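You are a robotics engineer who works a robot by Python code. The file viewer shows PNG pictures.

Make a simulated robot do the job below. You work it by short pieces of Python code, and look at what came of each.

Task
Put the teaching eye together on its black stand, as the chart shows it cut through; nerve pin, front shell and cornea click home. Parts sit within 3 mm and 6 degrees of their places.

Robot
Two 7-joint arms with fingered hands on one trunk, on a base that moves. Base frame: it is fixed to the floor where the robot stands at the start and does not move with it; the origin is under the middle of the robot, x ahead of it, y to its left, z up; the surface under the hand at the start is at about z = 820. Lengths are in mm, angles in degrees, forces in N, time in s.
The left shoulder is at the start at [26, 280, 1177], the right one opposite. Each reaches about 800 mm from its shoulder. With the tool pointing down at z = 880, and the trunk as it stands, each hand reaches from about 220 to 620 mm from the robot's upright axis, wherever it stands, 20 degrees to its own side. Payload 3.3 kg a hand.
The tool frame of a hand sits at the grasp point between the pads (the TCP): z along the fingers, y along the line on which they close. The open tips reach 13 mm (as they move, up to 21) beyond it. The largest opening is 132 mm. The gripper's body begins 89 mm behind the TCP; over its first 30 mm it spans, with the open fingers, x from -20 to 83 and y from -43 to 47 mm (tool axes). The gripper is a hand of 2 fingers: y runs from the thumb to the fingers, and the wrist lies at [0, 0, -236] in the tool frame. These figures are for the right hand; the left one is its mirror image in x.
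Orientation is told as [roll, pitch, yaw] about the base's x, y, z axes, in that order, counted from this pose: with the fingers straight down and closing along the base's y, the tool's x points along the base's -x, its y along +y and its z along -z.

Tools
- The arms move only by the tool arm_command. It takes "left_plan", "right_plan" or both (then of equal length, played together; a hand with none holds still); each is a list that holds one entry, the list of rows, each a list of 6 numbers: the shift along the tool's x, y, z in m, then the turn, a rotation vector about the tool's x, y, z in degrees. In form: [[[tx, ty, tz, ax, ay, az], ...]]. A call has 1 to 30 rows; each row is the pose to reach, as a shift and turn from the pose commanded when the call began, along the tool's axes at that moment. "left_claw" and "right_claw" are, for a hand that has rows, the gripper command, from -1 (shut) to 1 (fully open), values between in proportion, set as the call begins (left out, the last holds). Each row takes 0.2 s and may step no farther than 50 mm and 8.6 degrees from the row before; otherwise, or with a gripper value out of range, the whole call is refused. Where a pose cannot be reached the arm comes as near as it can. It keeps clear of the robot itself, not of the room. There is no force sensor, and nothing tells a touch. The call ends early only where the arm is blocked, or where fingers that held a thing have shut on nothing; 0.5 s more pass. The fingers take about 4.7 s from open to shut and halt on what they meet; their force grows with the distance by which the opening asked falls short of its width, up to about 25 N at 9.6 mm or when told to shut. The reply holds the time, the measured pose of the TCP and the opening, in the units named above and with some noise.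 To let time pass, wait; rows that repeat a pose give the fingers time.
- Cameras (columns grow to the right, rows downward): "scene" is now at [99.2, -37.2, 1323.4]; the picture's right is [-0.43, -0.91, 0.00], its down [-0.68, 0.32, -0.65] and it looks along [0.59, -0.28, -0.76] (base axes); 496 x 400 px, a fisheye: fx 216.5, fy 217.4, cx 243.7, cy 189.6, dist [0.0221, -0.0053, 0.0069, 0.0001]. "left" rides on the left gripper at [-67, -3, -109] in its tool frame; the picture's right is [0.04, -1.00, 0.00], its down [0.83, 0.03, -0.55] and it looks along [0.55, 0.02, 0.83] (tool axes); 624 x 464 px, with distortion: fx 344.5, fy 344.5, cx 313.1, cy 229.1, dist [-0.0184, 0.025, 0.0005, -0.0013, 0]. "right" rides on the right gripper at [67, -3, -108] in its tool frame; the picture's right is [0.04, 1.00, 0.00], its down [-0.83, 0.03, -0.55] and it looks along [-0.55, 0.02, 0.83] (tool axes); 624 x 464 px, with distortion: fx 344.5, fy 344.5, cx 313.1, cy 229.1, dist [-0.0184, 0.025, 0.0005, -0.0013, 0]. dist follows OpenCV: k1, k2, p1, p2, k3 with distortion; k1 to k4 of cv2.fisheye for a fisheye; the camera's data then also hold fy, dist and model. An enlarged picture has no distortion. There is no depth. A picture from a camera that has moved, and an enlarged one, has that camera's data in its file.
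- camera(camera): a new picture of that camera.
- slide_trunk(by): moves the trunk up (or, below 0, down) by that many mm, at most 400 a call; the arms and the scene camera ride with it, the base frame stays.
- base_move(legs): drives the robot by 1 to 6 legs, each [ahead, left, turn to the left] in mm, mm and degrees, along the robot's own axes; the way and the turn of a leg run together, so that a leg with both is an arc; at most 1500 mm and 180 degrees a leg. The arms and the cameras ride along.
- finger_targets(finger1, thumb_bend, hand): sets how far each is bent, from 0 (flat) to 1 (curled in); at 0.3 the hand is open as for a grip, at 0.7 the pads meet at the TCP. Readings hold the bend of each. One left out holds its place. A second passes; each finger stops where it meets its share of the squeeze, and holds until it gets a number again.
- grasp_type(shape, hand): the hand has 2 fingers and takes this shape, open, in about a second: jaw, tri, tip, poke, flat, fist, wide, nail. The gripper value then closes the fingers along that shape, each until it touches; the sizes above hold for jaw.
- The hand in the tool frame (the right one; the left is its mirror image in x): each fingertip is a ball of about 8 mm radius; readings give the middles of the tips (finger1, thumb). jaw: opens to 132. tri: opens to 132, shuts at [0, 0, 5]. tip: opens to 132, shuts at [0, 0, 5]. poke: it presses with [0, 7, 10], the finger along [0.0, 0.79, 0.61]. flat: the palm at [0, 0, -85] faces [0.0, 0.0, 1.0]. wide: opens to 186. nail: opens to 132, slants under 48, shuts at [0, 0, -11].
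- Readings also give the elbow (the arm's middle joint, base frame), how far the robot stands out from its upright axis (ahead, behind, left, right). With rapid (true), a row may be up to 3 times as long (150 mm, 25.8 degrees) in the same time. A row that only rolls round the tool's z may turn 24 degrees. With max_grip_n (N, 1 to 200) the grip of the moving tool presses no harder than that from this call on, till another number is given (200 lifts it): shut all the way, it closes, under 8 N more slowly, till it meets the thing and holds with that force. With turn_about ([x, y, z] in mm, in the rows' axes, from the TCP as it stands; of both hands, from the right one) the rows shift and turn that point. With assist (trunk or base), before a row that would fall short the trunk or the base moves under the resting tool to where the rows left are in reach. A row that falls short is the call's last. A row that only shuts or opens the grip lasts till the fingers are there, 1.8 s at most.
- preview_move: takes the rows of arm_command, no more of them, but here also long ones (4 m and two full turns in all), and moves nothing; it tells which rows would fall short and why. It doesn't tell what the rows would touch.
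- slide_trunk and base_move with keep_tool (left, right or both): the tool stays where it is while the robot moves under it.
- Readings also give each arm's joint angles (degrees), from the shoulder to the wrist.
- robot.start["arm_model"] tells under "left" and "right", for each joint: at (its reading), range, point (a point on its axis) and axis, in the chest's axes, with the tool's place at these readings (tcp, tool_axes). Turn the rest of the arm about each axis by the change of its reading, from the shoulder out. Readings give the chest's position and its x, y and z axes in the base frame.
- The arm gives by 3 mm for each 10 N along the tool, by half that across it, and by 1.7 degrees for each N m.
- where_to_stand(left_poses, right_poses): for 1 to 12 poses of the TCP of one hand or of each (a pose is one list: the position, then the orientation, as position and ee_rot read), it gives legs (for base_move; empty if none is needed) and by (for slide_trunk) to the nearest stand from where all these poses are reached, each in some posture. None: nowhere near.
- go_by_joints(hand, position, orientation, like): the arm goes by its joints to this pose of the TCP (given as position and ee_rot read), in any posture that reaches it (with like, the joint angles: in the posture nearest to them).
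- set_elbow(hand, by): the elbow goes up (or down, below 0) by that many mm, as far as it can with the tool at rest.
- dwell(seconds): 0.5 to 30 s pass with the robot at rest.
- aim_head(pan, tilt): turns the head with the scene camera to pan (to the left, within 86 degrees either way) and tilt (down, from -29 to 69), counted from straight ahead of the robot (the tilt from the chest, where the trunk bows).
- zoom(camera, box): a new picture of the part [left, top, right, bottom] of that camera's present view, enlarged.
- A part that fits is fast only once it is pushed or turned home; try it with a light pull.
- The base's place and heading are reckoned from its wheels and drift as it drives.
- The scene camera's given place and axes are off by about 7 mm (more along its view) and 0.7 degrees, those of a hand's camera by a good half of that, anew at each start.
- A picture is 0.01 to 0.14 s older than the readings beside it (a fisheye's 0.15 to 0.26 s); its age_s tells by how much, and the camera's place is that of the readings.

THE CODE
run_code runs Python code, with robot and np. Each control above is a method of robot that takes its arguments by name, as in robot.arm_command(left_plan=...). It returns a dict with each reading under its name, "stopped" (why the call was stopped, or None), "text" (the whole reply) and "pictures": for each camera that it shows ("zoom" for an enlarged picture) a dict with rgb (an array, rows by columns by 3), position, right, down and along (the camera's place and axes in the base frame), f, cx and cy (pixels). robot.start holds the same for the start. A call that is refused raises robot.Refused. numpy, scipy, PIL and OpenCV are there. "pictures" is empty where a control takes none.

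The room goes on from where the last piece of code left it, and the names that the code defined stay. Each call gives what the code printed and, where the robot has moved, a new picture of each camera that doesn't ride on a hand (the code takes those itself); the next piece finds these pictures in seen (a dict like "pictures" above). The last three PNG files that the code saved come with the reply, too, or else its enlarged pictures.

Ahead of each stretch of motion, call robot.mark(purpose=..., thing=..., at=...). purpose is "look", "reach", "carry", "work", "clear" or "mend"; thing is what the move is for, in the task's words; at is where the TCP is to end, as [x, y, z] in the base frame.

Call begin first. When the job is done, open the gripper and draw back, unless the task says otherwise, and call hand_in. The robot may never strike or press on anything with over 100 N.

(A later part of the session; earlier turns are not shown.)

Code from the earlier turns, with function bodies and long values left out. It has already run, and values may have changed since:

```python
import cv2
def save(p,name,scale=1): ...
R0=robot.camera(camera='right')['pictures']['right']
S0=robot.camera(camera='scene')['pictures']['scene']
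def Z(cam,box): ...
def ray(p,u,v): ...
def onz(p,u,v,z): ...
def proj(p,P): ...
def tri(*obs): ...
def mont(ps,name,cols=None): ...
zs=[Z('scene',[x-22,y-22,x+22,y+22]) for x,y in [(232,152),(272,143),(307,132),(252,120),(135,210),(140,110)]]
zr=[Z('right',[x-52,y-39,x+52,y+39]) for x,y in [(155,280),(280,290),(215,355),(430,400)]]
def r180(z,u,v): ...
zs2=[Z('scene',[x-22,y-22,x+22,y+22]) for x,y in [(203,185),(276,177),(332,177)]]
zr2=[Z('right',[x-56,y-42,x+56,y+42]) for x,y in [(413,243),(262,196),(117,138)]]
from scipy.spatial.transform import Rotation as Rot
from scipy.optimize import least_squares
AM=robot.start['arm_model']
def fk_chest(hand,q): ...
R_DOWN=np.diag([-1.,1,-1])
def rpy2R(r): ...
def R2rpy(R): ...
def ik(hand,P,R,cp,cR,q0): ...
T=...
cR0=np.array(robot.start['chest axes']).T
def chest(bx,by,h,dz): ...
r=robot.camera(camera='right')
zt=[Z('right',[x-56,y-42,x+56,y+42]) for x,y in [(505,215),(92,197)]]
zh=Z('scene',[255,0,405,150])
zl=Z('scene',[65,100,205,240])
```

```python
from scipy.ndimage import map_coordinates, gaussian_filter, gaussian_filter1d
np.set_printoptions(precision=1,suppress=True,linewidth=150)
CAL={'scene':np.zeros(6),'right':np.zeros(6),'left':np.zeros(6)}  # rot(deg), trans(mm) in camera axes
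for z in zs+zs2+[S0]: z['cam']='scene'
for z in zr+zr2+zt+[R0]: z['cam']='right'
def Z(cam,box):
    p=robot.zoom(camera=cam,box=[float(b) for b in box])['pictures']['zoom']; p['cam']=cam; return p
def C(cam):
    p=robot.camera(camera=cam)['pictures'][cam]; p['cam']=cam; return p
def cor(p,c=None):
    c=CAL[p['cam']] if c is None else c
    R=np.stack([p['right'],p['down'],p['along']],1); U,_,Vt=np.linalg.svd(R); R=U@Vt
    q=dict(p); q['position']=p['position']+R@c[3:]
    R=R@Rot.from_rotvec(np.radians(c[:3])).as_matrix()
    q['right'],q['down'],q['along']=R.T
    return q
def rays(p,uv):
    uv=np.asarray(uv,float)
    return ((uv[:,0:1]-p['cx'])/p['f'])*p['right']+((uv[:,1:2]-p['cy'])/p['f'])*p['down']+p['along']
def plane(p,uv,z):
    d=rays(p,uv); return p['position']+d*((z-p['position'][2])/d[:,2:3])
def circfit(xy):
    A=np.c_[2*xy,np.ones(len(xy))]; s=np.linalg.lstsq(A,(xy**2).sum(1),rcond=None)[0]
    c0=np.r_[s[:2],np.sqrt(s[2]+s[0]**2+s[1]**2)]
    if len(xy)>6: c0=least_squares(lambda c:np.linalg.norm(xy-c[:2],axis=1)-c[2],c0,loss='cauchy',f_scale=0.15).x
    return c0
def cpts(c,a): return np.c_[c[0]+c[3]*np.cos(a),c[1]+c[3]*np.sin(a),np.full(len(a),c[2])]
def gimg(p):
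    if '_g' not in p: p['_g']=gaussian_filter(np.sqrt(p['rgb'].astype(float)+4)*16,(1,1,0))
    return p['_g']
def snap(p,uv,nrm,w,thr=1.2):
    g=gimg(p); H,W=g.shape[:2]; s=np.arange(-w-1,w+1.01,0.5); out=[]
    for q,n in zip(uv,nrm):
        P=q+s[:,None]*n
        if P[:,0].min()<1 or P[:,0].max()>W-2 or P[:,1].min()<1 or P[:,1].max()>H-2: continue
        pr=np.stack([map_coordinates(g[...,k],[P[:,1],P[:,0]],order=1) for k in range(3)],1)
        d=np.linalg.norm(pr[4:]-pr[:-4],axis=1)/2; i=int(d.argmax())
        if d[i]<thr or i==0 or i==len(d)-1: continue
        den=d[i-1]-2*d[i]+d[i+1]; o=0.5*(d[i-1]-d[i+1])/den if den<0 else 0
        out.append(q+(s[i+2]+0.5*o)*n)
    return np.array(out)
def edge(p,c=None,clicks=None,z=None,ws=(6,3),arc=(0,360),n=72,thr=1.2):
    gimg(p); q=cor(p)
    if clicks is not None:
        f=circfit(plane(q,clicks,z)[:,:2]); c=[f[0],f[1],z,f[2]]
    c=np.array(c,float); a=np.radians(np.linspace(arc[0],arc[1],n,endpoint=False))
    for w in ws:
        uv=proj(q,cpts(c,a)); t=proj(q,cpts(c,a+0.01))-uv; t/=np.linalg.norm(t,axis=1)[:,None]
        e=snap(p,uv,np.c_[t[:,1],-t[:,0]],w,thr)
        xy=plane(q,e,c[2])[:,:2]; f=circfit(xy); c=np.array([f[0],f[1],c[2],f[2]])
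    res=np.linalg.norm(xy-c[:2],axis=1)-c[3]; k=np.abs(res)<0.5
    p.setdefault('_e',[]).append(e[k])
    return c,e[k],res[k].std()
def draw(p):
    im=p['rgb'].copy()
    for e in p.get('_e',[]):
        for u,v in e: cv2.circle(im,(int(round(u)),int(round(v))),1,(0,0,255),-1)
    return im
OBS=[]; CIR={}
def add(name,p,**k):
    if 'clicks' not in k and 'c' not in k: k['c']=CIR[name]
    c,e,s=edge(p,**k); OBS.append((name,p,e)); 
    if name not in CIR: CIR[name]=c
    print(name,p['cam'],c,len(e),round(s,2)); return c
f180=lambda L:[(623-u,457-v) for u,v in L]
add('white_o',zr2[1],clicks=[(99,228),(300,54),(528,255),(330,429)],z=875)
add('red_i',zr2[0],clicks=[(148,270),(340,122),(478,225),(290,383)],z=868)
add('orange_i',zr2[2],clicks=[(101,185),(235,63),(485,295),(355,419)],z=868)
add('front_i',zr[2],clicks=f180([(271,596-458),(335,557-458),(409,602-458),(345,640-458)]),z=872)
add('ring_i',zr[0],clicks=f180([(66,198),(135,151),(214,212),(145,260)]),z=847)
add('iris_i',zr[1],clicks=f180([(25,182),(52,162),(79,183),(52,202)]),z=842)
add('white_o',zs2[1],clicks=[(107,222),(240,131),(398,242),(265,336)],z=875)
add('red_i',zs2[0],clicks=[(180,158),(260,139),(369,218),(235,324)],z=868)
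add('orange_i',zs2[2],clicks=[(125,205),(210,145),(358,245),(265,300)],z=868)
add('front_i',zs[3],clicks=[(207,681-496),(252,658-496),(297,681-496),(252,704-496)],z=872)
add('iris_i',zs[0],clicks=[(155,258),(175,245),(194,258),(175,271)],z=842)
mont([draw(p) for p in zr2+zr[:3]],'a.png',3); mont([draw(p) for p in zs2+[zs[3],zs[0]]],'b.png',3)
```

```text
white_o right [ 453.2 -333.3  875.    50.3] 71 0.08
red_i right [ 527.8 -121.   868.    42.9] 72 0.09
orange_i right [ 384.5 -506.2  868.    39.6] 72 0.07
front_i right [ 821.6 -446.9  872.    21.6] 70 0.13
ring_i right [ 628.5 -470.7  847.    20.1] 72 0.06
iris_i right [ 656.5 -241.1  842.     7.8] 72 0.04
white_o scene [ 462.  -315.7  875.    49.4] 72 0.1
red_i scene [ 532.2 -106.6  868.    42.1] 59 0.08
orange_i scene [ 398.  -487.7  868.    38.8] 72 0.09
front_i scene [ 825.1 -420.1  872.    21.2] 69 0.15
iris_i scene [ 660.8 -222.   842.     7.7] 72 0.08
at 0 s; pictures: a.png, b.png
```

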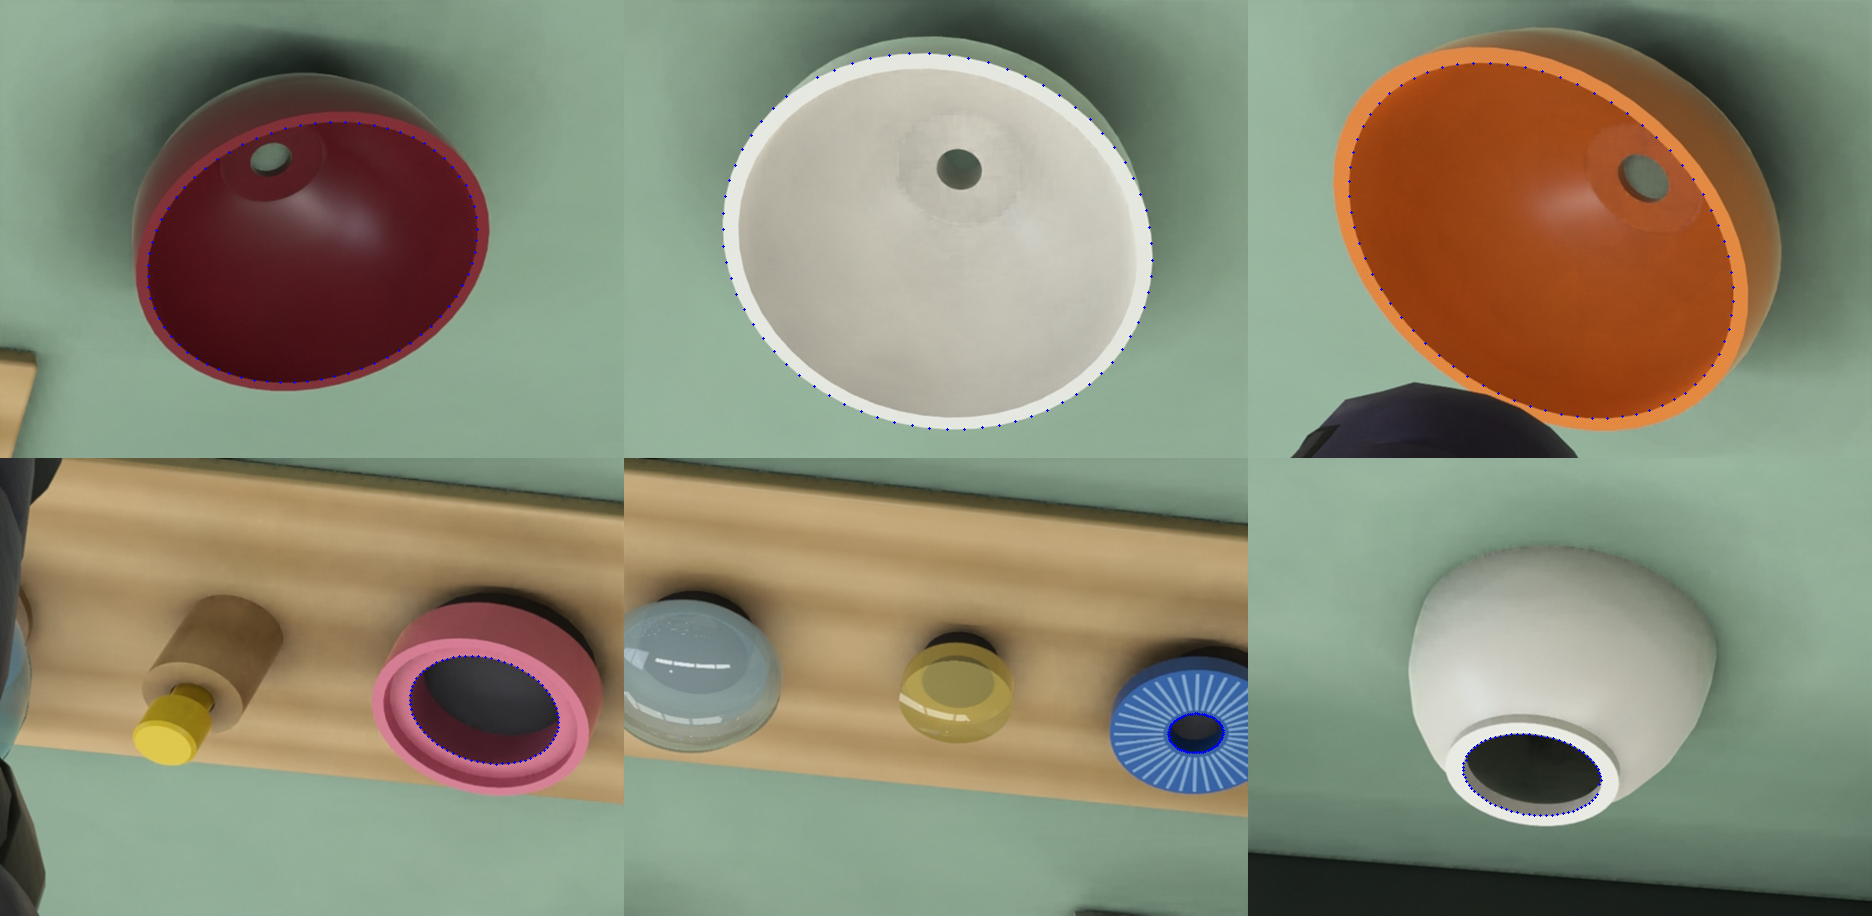

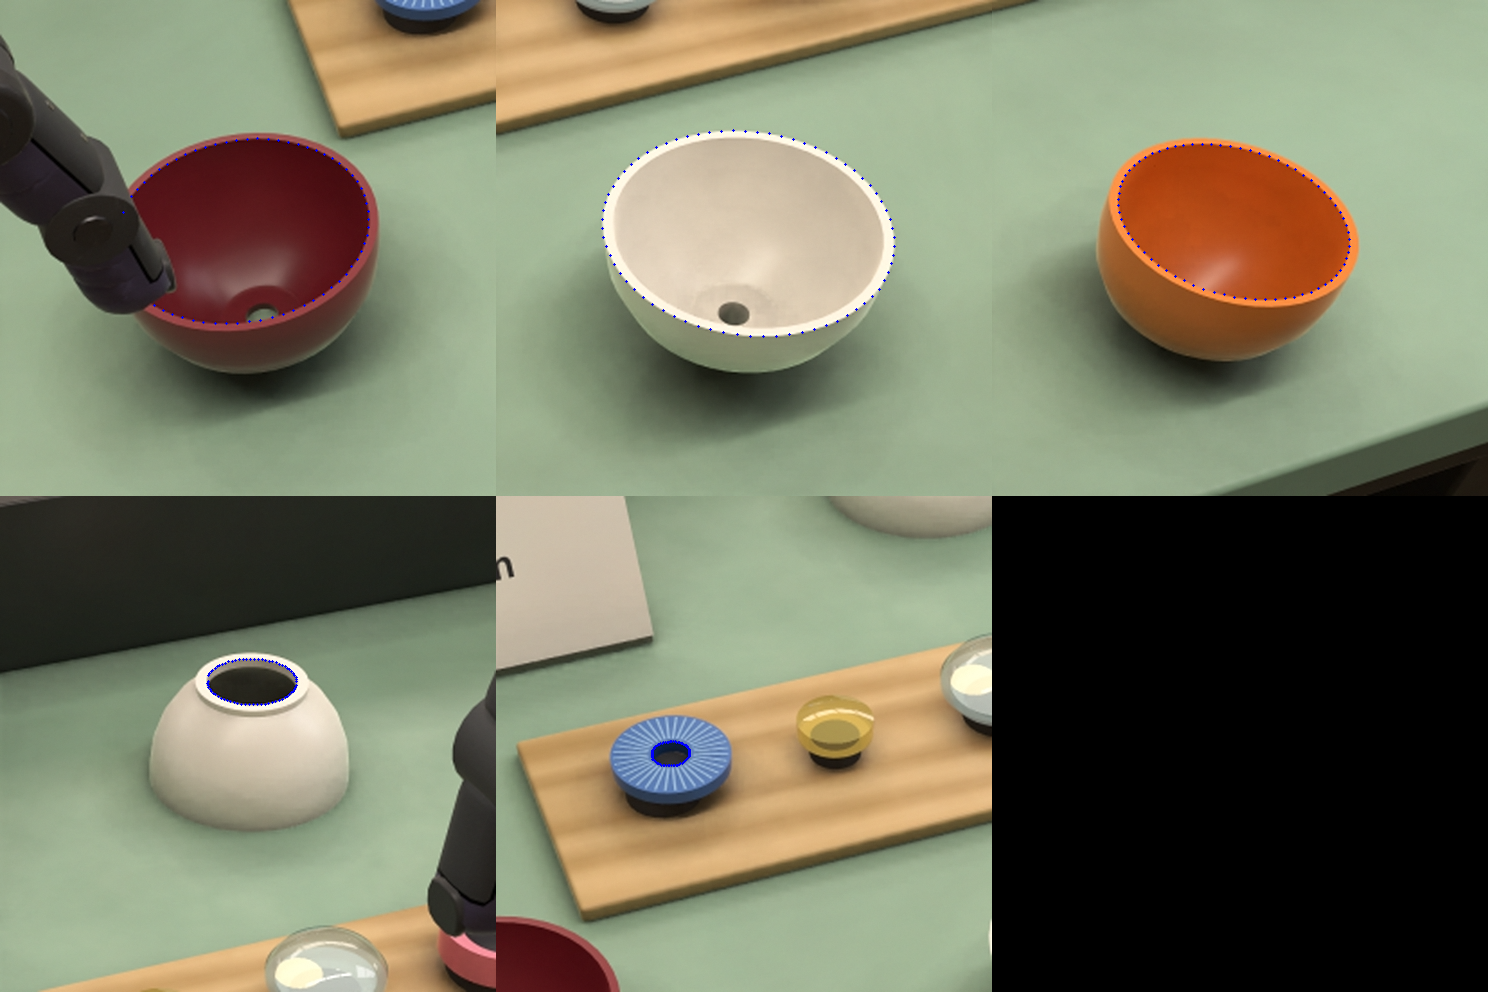

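```python
ST={k:v for k,v in robot.start.items() if k not in('pictures','text','arm_model')}
CMD={}
def sync(h=None):
    for k in ([h] if h else ['left','right']): CMD[k]=(np.array(ST[k+'_position'],float),rpy2R(ST[k+'_ee_rot']))
sync()
LOG=[]
def upd(r,show=('right',)):
    ST.update({k:v for k,v in r.items() if k not in('pictures','text')}); LOG.append(dict(ST))
    for h in show: print(h,ST[h+'_position'],ST[h+'_ee_rot'],'gap',ST[h+'_finger_gap'],'tips',ST[h+'_fingertips'],'q',ST[h+'_joint angles'],'cmd',CMD[h][0])
    if r.get('stopped'): print('STOPPED',r['stopped'])
    return r
def YAW(y): return rpy2R([0,0,y])
def dense(h,wps,R1,rad):
    P0,Ra=CMD[h]; pts=[P0]+[np.array(w,float) for w in wps]; D=[pts[0]]
    for i in range(1,len(pts)-1):
        a,b,c=pts[i-1:i+2]; la=np.linalg.norm(a-b); lc=np.linalg.norm(c-b)
        s=b+(a-b)*min(rad/la,0.5); e=b+(c-b)*min(rad/lc,0.5)
        for t in np.linspace(0,1,12): D.append((1-t)**2*s+2*t*(1-t)*b+t*t*e)
    D.append(pts[-1]); D=np.array(D); s=np.r_[0,np.cumsum(np.linalg.norm(np.diff(D,axis=0),axis=1)+1e-9)]
    rv=Rot.from_matrix(Ra.T@(Ra if R1 is None else R1)).as_rotvec()
    return D,s,rv
def prof(n):
    w=np.ones(n)
    if n>=6: w[[0,-1]]=0.35; w[[1,-2]]=0.72
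    elif n>=3: w[[0,-1]]=0.6
    return np.cumsum(w)/w.sum()
def plan(spec,v=38,w=6,rad=60,nmin=1):
    ds={h:dense(h,wp,R1,rad) for h,(wp,R1) in spec.items()}
    for n in range(nmin,31):
        m=np.diff(np.r_[0,prof(n)]).max()
        if all(s[-1]*m<=v and np.degrees(np.linalg.norm(rv))*m<=w for D,s,rv in ds.values()): break
    out={};end={}
    for h,(D,s,rv) in ds.items():
        P0,Ra=CMD[h]; rows=[]
        for t in prof(n):
            P=np.array([np.interp(t*s[-1],s,D[:,k]) for k in range(3)])
            rows.append([float(x) for x in np.r_[Ra.T@(P-P0)/1000,np.degrees(rv*t)]])
        out[h+'_plan']=[rows]; end[h]=(D[-1].copy(),Ra@Rot.from_rotvec(rv).as_matrix())
    return out,end
def claw(g): return float(np.clip(g/66-1,-1,1))
def go(wps=None,R=None,gap=None,left=None,v=38,w=6,rad=60,nmin=1,pre=False,**kw):
    spec={}
    if wps is not None: spec['right']=(wps,R)
    if left is not None: spec['left']=left
    a,end=plan(spec,v,w,rad,nmin)
    if pre: print(len(list(a.values())[0][0]),robot.preview_move(**a)['text']); return
    if gap is not None: a['right_claw']=claw(gap)
    r=robot.arm_command(**a,**kw); CMD.update(end)
    return upd(r,tuple(spec))
def leftR(az,tilt):
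    a=np.radians(az);t=np.radians(tilt); d=np.array([np.cos(a),np.sin(a),0])
    x=d*np.cos(t)+[0,0,np.sin(t)]; z=d*np.sin(t)-[0,0,np.cos(t)]
    return np.stack([x,np.cross(z,x),z],1)
go([[440,-330,965]],YAW(-10),left=([[425,150,985]],leftR(-100,30)),pre=True)
```

```text
16 every row is in reach
left fingertips at the last pose, as now bent (base frame): [[351.0, 161.0, 981.0], [498.0, 135.0, 981.0]]
right fingertips at the last pose, as now bent (base frame): [[451.0, -256.0, 962.0], [425.0, -402.0, 962.0]]
at 0 s; pictures: scene
```

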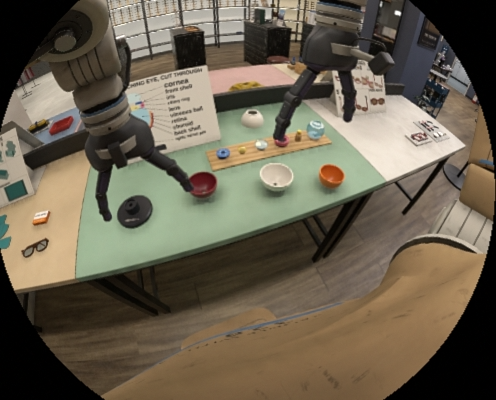

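```python
robot.mark(purpose='reach',thing='back shell',at=[450,-332,872])
r=go([[440,-330,965]],YAW(-10),left=([[425,150,985]],leftR(-100,30)),w=7.5)
print(r['text'])
R1=C('right');L1=C('left');S1=C('scene')
mont([R1,L1],'a.png')
zc=Z('scene',[95,85,175,165]); save(zc,'b.png',2)
```

```text
right [437.8, -329.7, 968.4] [-0.1, 0.0, -10.0] gap 132.0 tips [[-0.1, 73.7, 4.9], [0.4, -74.1, 5.2]] q [128.1, 32.6, -131.5, 90.9, -69.4, 29.5, 62.6] cmd [ 440. -330.  965.]
left [424.5, 150.1, 985.6] [-0.1, 30.0, 79.9] gap 132.0 tips [[-0.5, 74.2, 5.2], [-0.4, -75.0, 5.3]] q [109.2, 35.2, -100.4, 90.2, -64.9, 34.0, -35.8] cmd [425. 150. 985.]
time_s: 4.0
left_position: [424.5, 150.1, 985.6]
left_ee_rot: [-0.1, 30.0, 79.9]
left_finger_gap: 132.0
left_shape: jaw
left_bend: [0.3, 0.3]
left_fingertips: [[-0.5, 74.2, 5.2], [-0.4, -75.0, 5.3]]
left_joint angles: [109.2, 35.2, -100.4, 90.2, -64.9, 34.0, -35.8]
left_elbow: [269.6, 425.2, 1248.7]
right_position: [437.8, -329.7, 968.4]
right_ee_rot: [-0.1, 0.0, -10.0]
right_finger_gap: 132.0
right_shape: jaw
right_bend: [0.3, 0.3]
right_fingertips: [[-0.1, 73.7, 4.9], [0.4, -74.1, 5.2]]
right_joint angles: [128.1, 32.6, -131.5, 90.9, -69.4, 29.5, 62.6]
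right_elbow: [242.1, -419.1, 1310.2]
left joints allow a turn about the tool's z of: [160.0, -210.0]
right joints allow a turn about the tool's z of: [110.0, -240.0]
trunk travel left (down, up): [-459.0, 302.0]
robot x, y, heading: [2.9, 2.2, -0.2]
stands out: [510.0, 280.0, 494.0, 496.0]
chest position: [11.8, 2.2, 1176.6]
chest axes: [[0.9994, 0.0, -0.0347], [0.0, 1.0, 0.0002], [0.0347, -0.0002, 0.9994]]
head pan, tilt: [-25.2, 48.9]
at 4 s; pictures: scene, a.png, b.png
```

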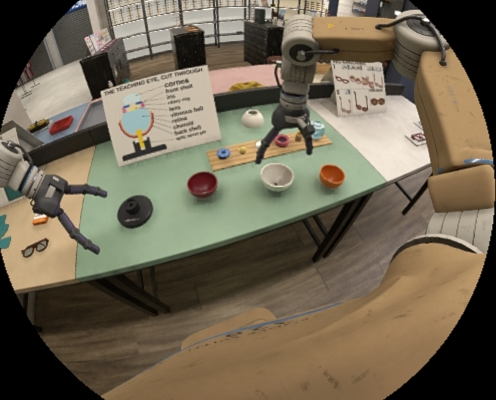

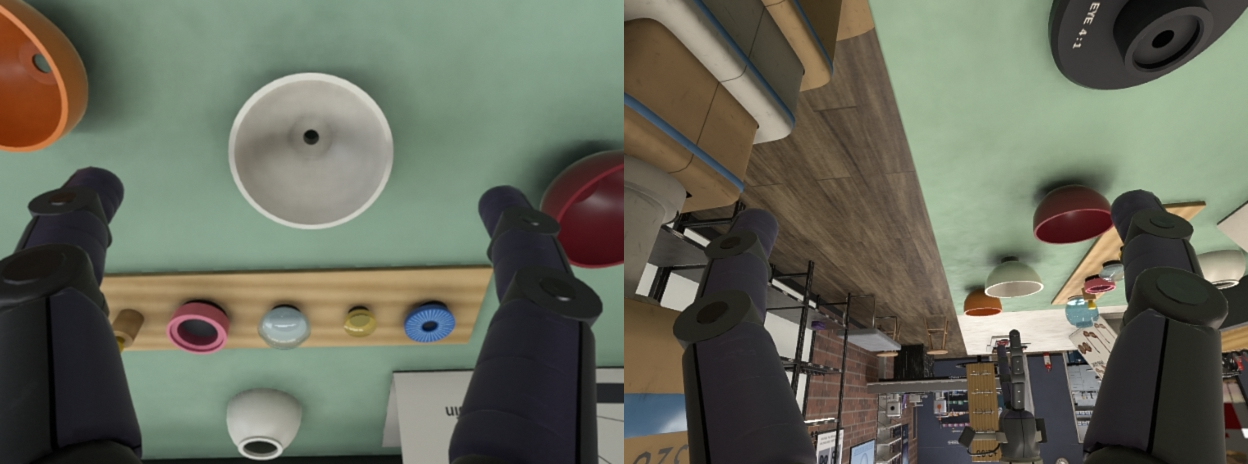

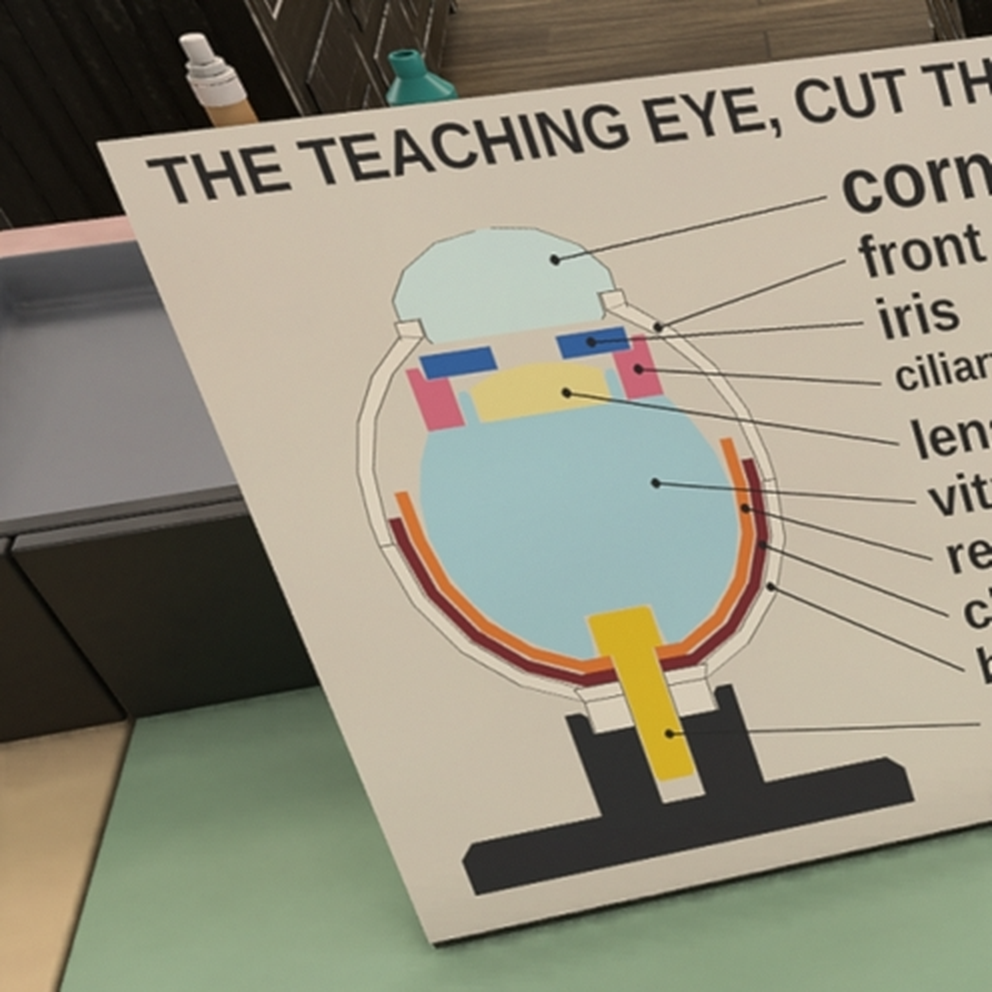

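```python
FULL={}
def ZA(cam,P,half,fresh=False):
    "zoom on a world point, half = half height of the view in mm"
    if fresh or FULL.get(cam,(None,))[0]!=ST['time_s']: FULL[cam]=(ST['time_s'],C(cam))
    q=cor(FULL[cam][1]); P=np.array(P[:3],float)
    pts=proj(q,P+half*np.array([q['right'],-q['right'],q['down'],-q['down']]))
    u,v=proj(q,P)[0]; H,W=q['rgb'].shape[:2]
    hh=max(np.ptp(pts[:,1])/2,16); hw=hh*(1 if cam=='scene' else 1.345)
    hw=min(hw,W/2);hh=min(hh,H/2); u=np.clip(u,hw,W-hw); v=np.clip(v,hh,H-hh)
    return Z(cam,[u-hw,v-hh,u+hw,v+hh])
def coarse(p,c,rng=8,rr=(0.96,1.04),arc=(0,360)):
    "shift and scale search for a circle"
    g=gimg(p); gx=cv2.Sobel(gaussian_filter(g,(1,1,0)),cv2.CV_64F,1,0)/8; gy=cv2.Sobel(gaussian_filter(g,(1,1,0)),cv2.CV_64F,0,1)/8
    q=cor(p); a=np.radians(np.linspace(arc[0],arc[1],60,endpoint=False)); H,W=g.shape[:2]; best=(-1,)
    ppm=q['f']/((np.array(c[:3])-q['position'])@q['along']); k=int(rng*ppm); sh=np.arange(-k,k+1,2)
    for s in np.arange(rr[0],rr[1]+1e-6,max(1.5/(ppm*c[3]),0.004)):
        cc=[c[0],c[1],c[2],c[3]*s]; uv=proj(q,cpts(cc,a)); t=proj(q,cpts(cc,a+.01))-uv; t/=np.linalg.norm(t,axis=1)[:,None]
        sc=np.zeros((len(sh),len(sh)))
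        for (u,v),tt in zip(uv,t):
            U=np.clip(np.round(u+sh).astype(int),0,W-1);V=np.clip(np.round(v+sh).astype(int),0,H-1)
            sc+=np.minimum(np.linalg.norm(gx[np.ix_(V,U)]*tt[1]-gy[np.ix_(V,U)]*tt[0],axis=2),12)**.5
        i,j=np.unravel_index(sc.argmax(),sc.shape)
        if sc[i,j]>best[0]: best=(sc[i,j],uv+[sh[j],sh[i]])
    return best[1]
V1={}
for n in ['white_o','ring_i','iris_i','front_i']:
    p=V1[n]=ZA('right',CIR[n],max(CIR[n][3]*1.35,40))
V1['red']=Z('right',[464,148,624,272]); V1['or']=Z('right',[0,0,210,158])
mont(list(V1.values()),'a.png',3)
VL=[Z('left',[420,0,624,150]),Z('left',[395,175,500,253]),Z('left',[325,247,430,325]),Z('left',[415,255,520,333])]
mont(VL,'b.png',2)
zc2=Z('scene',[90,55,230,175]); save(zc2,'c.png',2)
```

```text
at 4 s; pictures: a.png, b.png, c.png
```

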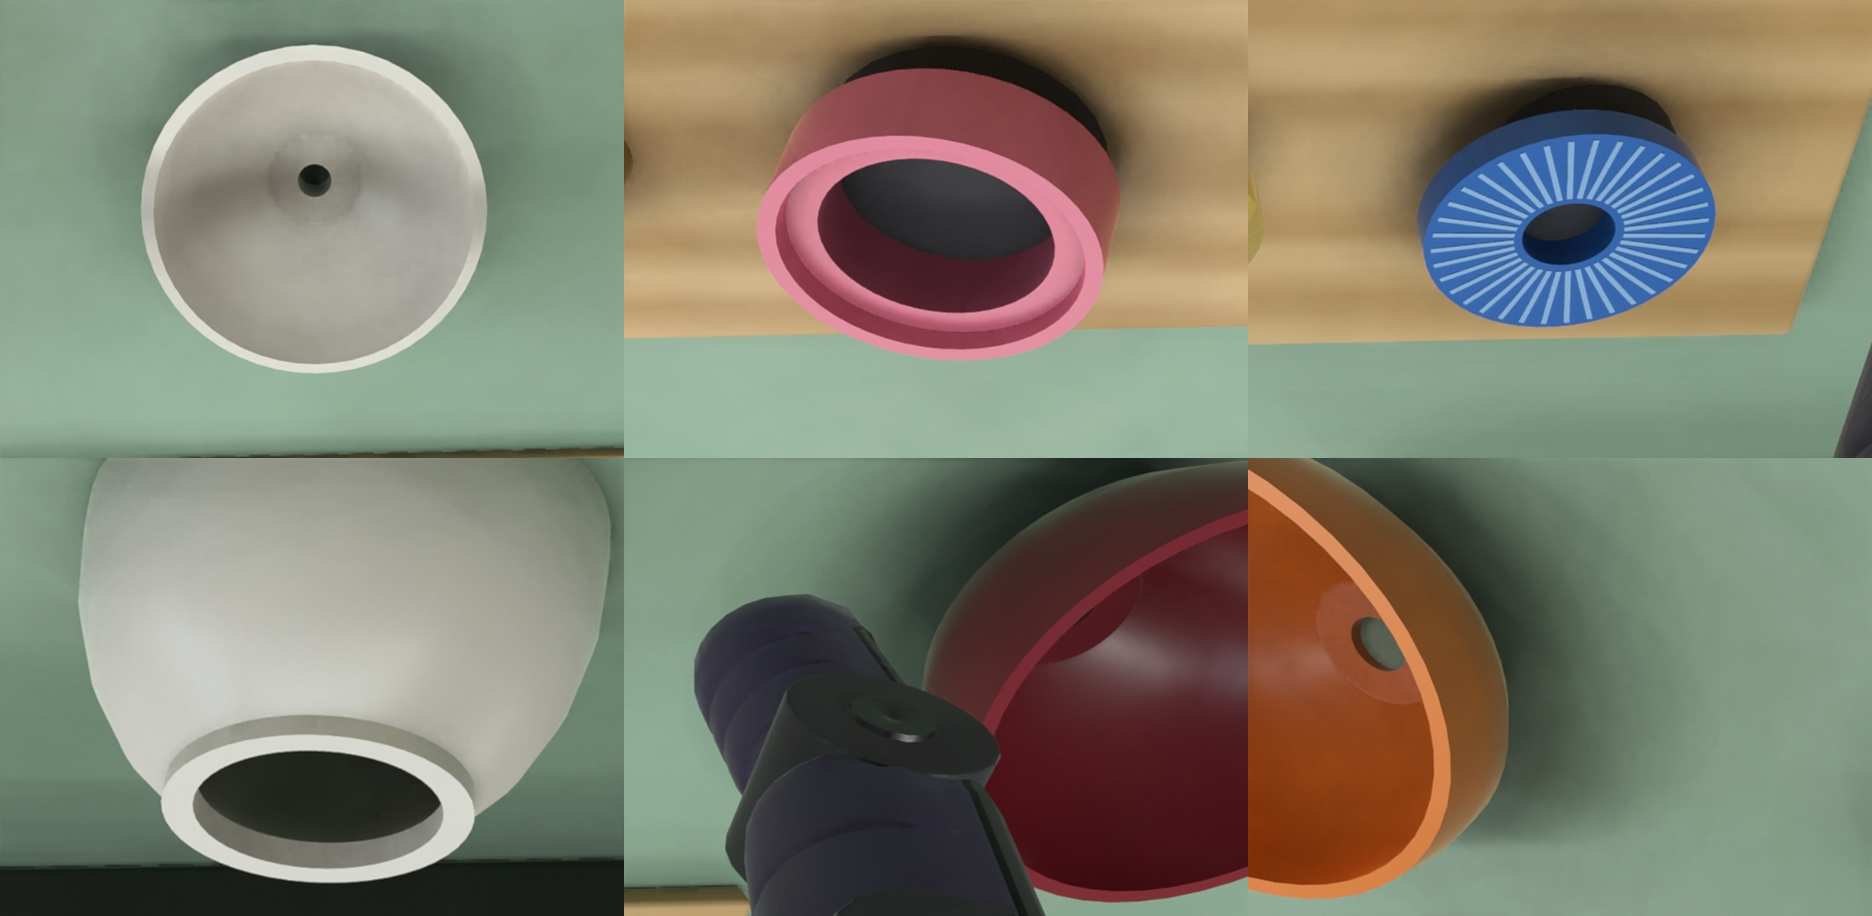

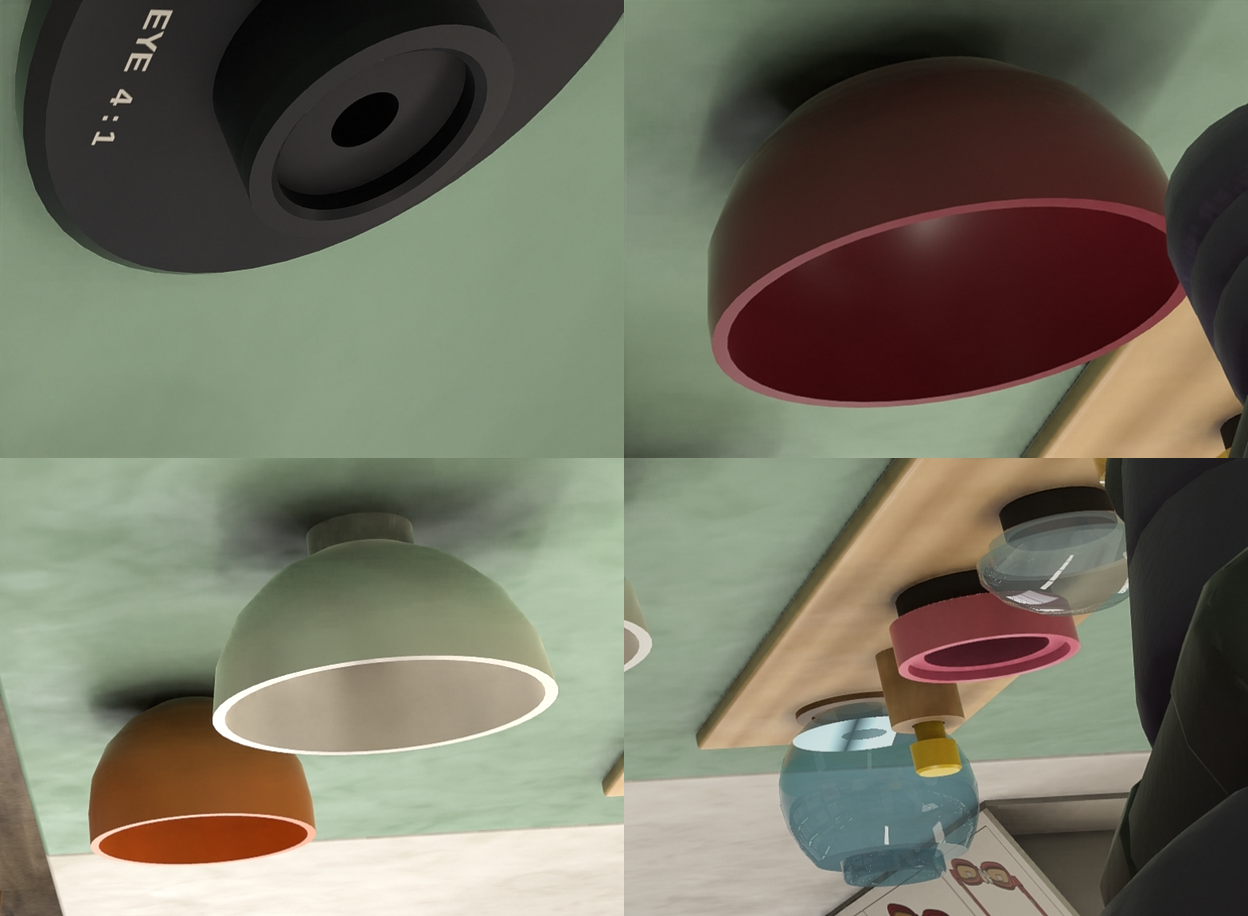

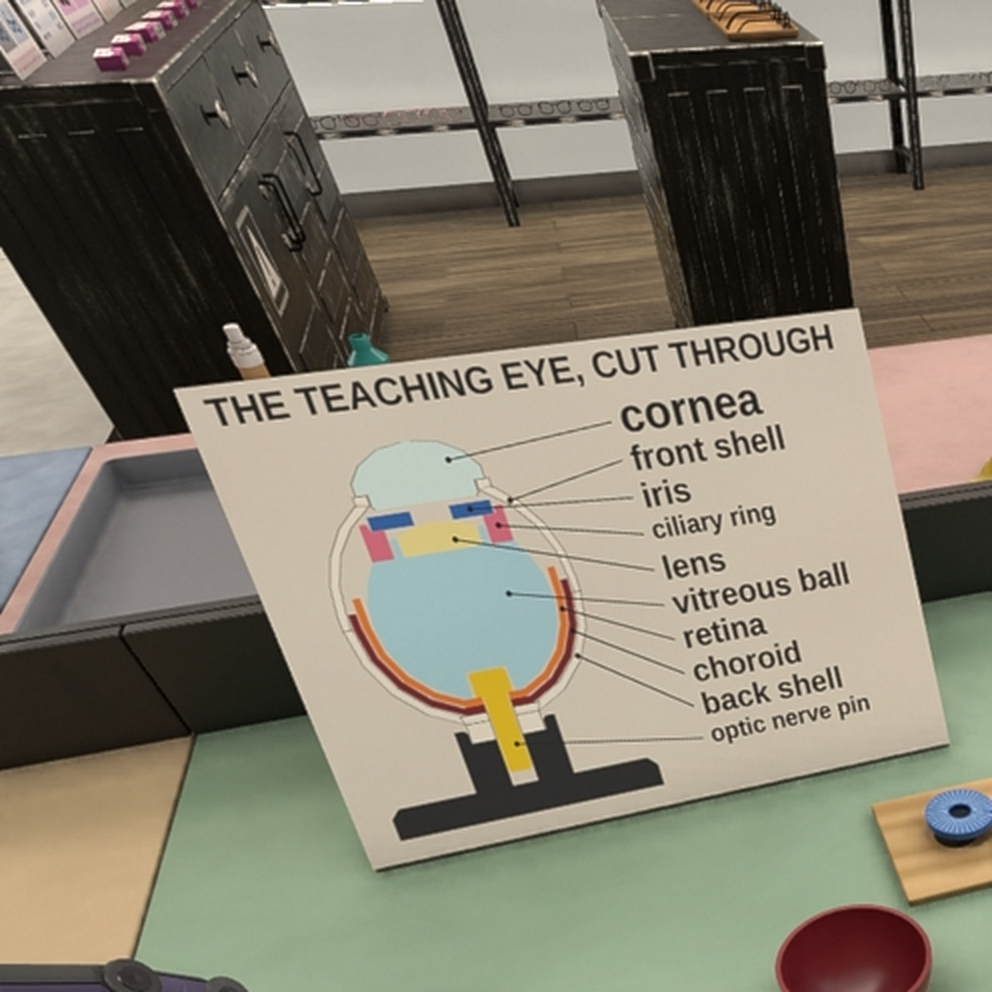

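```python
def off(L,du=0,dv=0): return [(u-du,v-dv) for u,v in L]
add('white_o',V1['white_o'],clicks=[(141,210),(314,44),(487,210),(314,373)],z=875)
add('ring_i',V1['ring_i'],clicks=off([(818,222),(920,158),(1055,250),(950,313)],624),z=847)
add('iris_i',V1['iris_i'],clicks=off([(1522,240),(1575,204),(1615,229),(1562,265)],1248),z=842)
add('front_i',V1['front_i'],clicks=off([(193,803),(315,751),(444,815),(325,868)],0,458),z=872)
add('red_i',V1['red'],clicks=off([(1240,526),(1140,574),(1040,665),(1100,891),(1240,871)],624,458),z=868)
add('orange_i',V1['or'],clicks=off([(1255,497),(1375,617),(1434,770),(1400,857),(1300,885)],1248,458),z=868)
add('red_i',VL[1],clicks=off([(727,345),(870,236),(1040,207),(860,402),(1100,350)],624),z=868)
add('white_o',VL[2],clicks=off([(213,720),(400,657),(558,690),(370,754)],0,458),z=875,ws=(3,2))
add('orange_i',VL[2],clicks=off([(98,846),(210,816),(308,833),(200,861)],0,458),z=868,ws=(2,1.5))
add('stand_h',VL[0],clicks=[(331,132),(376,92),(399,107),(352,147)],z=850,ws=(4,3))
add('stand_h',zs[4],clicks=off([(697,694),(719,675),(736,686),(714,704)],496,496),z=850,ws=(3,2))
def vkey(p): return (p['cam'],)+tuple(np.round(p['position'],1))+tuple(np.round(p['along'],4))
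def bundle(obs=None,fix=False,verbose=True):
    obs=OBS if obs is None else obs
    names=sorted({o[0] for o in obs}); cams=['scene','right','left']; vk=sorted({vkey(o[1]) for o in obs})
    x0=np.r_[np.concatenate([CAL[c] for c in cams]),np.concatenate([CIR[n] for n in names]),np.zeros(6*len(vk))]
    sub=[(names.index(n),{k:v for k,v in p.items() if k not in('rgb','_g')},e[np.linspace(0,len(e)-1,min(len(e),20)).astype(int)],vk.index(vkey(p))) for n,p,e in obs]
    sg=np.r_[[.7]*3,7,7,10,[.4]*3,4,4,6,[.4]*3,4,4,6]; o2=18+4*len(names)
    def f(x,sep=False):
        out=[]
        for i,p,e,j in sub:
            k=cams.index(p['cam']); q=cor(p,x[6*k:6*k+6]+x[o2+6*j:o2+6*j+6]); c=x[18+4*i:22+4*i]
            g=lambda uv:np.linalg.norm(plane(q,uv,c[2])[:,:2]-c[:2],axis=1)-c[3]
            r=g(e); out.append(r/np.hypot(g(e+[1,0])-r,g(e+[0,1])-r)/0.7)
        if sep: return out
        return np.r_[np.concatenate(out),(x[:18]-x0[:18])/sg*300 if fix else x[:18]/sg,x[o2:]/np.tile([.1,.1,.1,.5,.5,.5],len(vk))]
    s=least_squares(f,x0,loss='soft_l1',f_scale=2.5,max_nfev=40); x=s.x; sd=np.sqrt(np.diag(np.linalg.pinv(s.jac.T@s.jac)))
    for k,c in enumerate(cams):
        if not fix: CAL[c]=x[6*k:6*k+6]; print(c,np.round(CAL[c],2).tolist(),np.round(sd[6*k:6*k+6],2).tolist())
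    for i,n in enumerate(names): CIR[n]=x[18+4*i:22+4*i]; print(n,CIR[n],sd[18+4*i:22+4*i])
    if verbose:
        for j,v in enumerate(vk): print(v[0],np.array(v[1:4]),np.round(x[o2+6*j:o2+6*j+6],2).tolist())
        print([round(float(np.sqrt((r**2).mean())),1) for r in f(x,True)])
bundle()
```

```text
white_o right [ 453.4 -332.6  875.    50.9] 72 0.08
ring_i right [ 630.8 -471.4  847.    20.3] 72 0.07
iris_i right [ 658.  -239.5  842.     7.9] 72 0.04
front_i right [ 822.8 -446.1  872.    21.7] 72 0.14
red_i right [ 528.4 -118.6  868.    43. ] 31 0.1
orange_i right [ 383.4 -508.5  868.    40.2] 32 0.03
red_i left [ 533.3 -133.4  868.    43.3] 53 0.19
white_o left [ 459.6 -351.5  875.    51.7] 33 0.23
orange_i left [ 389.4 -546.5  868.    40.8] 32 0.26
stand_h left [559.   94.8 850.    5.9] 72 0.04
stand_h scene [557.5 117.8 850.    5.6] 72 0.06
scene [0.26, 0.51, 0.62, 9.48, -0.7, -6.39] [0.11, 0.16, 0.17, 2.86, 2.63, 3.45]
right [-0.31, 0.01, -0.04, 1.07, 1.52, 3.36] [0.09, 0.12, 0.17, 2.6, 2.54, 3.16]
left [0.3, -0.13, 0.47, -1.81, -1.43, -4.25] [0.11, 0.19, 0.14, 3.09, 3.09, 3.53]
front_i [ 827.6 -445.4  872.8   21.8] [3.1 3.1 3.3 0.1]
iris_i [ 658.7 -239.9  845.1    7.8] [2.7 2.9 3.2 0. ]
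orange_i [ 387.3 -501.3  873.8   38.9] [2.6 2.6 3.2 0.1]
red_i [ 530.2 -121.2  870.7   42.6] [2.6 2.9 3.2 0.1]
ring_i [ 629.4 -467.2  852.1   19.9] [2.8 2.8 3.3 0.1]
stand_h [555.8 103.9 855.6   5.7] [2.9 3.2 3.2 0. ]
white_o [ 456.5 -331.8  877.4   50. ] [2.5 2.6 3.2 0.2]
left [ 446.4  260.3 1046.9] [0.02, -0.01, 0.03, -0.03, -0.02, -0.03]
right [ 237.1 -277.8 1265.6] [0.0, -0.02, -0.06, -0.07, -0.18, 0.09]
right [ 371.4 -320.1 1076.9] [-0.02, 0.02, 0.06, 0.09, 0.21, -0.07]
scene [  99.2  -37.2 1323.4] [0.01, 0.01, 0.01, 0.04, -0.0, -0.02]
[0.4, 0.3, 0.3, 0.5, 0.2, 0.2, 0.2, 0.3, 0.2, 0.3, 0.3, 0.3, 0.2, 0.2, 0.3, 0.6, 0.3, 1.1, 1.2, 0.4, 0.3, 0.5]
at 4 s; pictures: none, as the robot has not moved
```

```python
def pose(h='right'): return np.array(ST[h+'_position'],float),rpy2R(ST[h+'_ee_rot'])
def tips(h='right'):
    P,R=pose(h); return P+np.array(ST[h+'_fingertips'])@R.T
def ov_sphere(im,p,c,r,col=(255,0,0)):
    q=cor(p); d=c-q['position']; d/=np.linalg.norm(d); a=np.cross(d,[0.3,0.5,0.8]); a/=np.linalg.norm(a); b=np.cross(d,a)
    t=np.linspace(0,2*np.pi,40); uv=proj(q,c+r*(np.cos(t)[:,None]*a+np.sin(t)[:,None]*b))
    cv2.polylines(im,[np.round(uv*16).astype(np.int32)],True,col,1,cv2.LINE_AA,4)
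def ov_circle(im,p,c,col=(255,0,0)):
    uv=proj(cor(p),cpts(c,np.linspace(0,2*np.pi,60))); cv2.polylines(im,[np.round(uv*16).astype(np.int32)],True,col,1,cv2.LINE_AA,4)
def ov_line(im,p,P,col=(255,255,0)):
    uv=proj(cor(p),np.array(P)); cv2.polylines(im,[np.round(uv*16).astype(np.int32)],False,col,1,cv2.LINE_AA,4)
def bright(im,g=0.6): return (255*(im/255.)**g).astype(np.uint8)
def ov_tips(p,h='right',g=0.7):
    im=bright(p['rgb'],g)
    for t in tips(h): ov_sphere(im,p,t,8)
    P,R=pose(h); ov_line(im,p,[P+R[:,2]*15,P-R[:,2]*70]); return im
tp=tips()
a=[ZA('left',tp[0]+[0,0,25],55),ZA('scene',tp[0]+[0,0,20],45),ZA('scene',tp[1]+[0,0,20],45),ZA('right',tp[0],20),ZA('right',tp[1],20),ZA('scene',tp.mean(0)+[0,0,70],110)]
mont([ov_tips(p) for p in a],'a.png',3); TV=a
tl=tips('left'); b=[ZA('left',tl[0],20),ZA('left',tl[1],20),ZA('scene',tl[0],40),ZA('scene',tl[1],40)]
mont([ov_tips(p,'left') for p in b],'b.png',2)
```

```text
at 4 s; pictures: a.png, b.png
```

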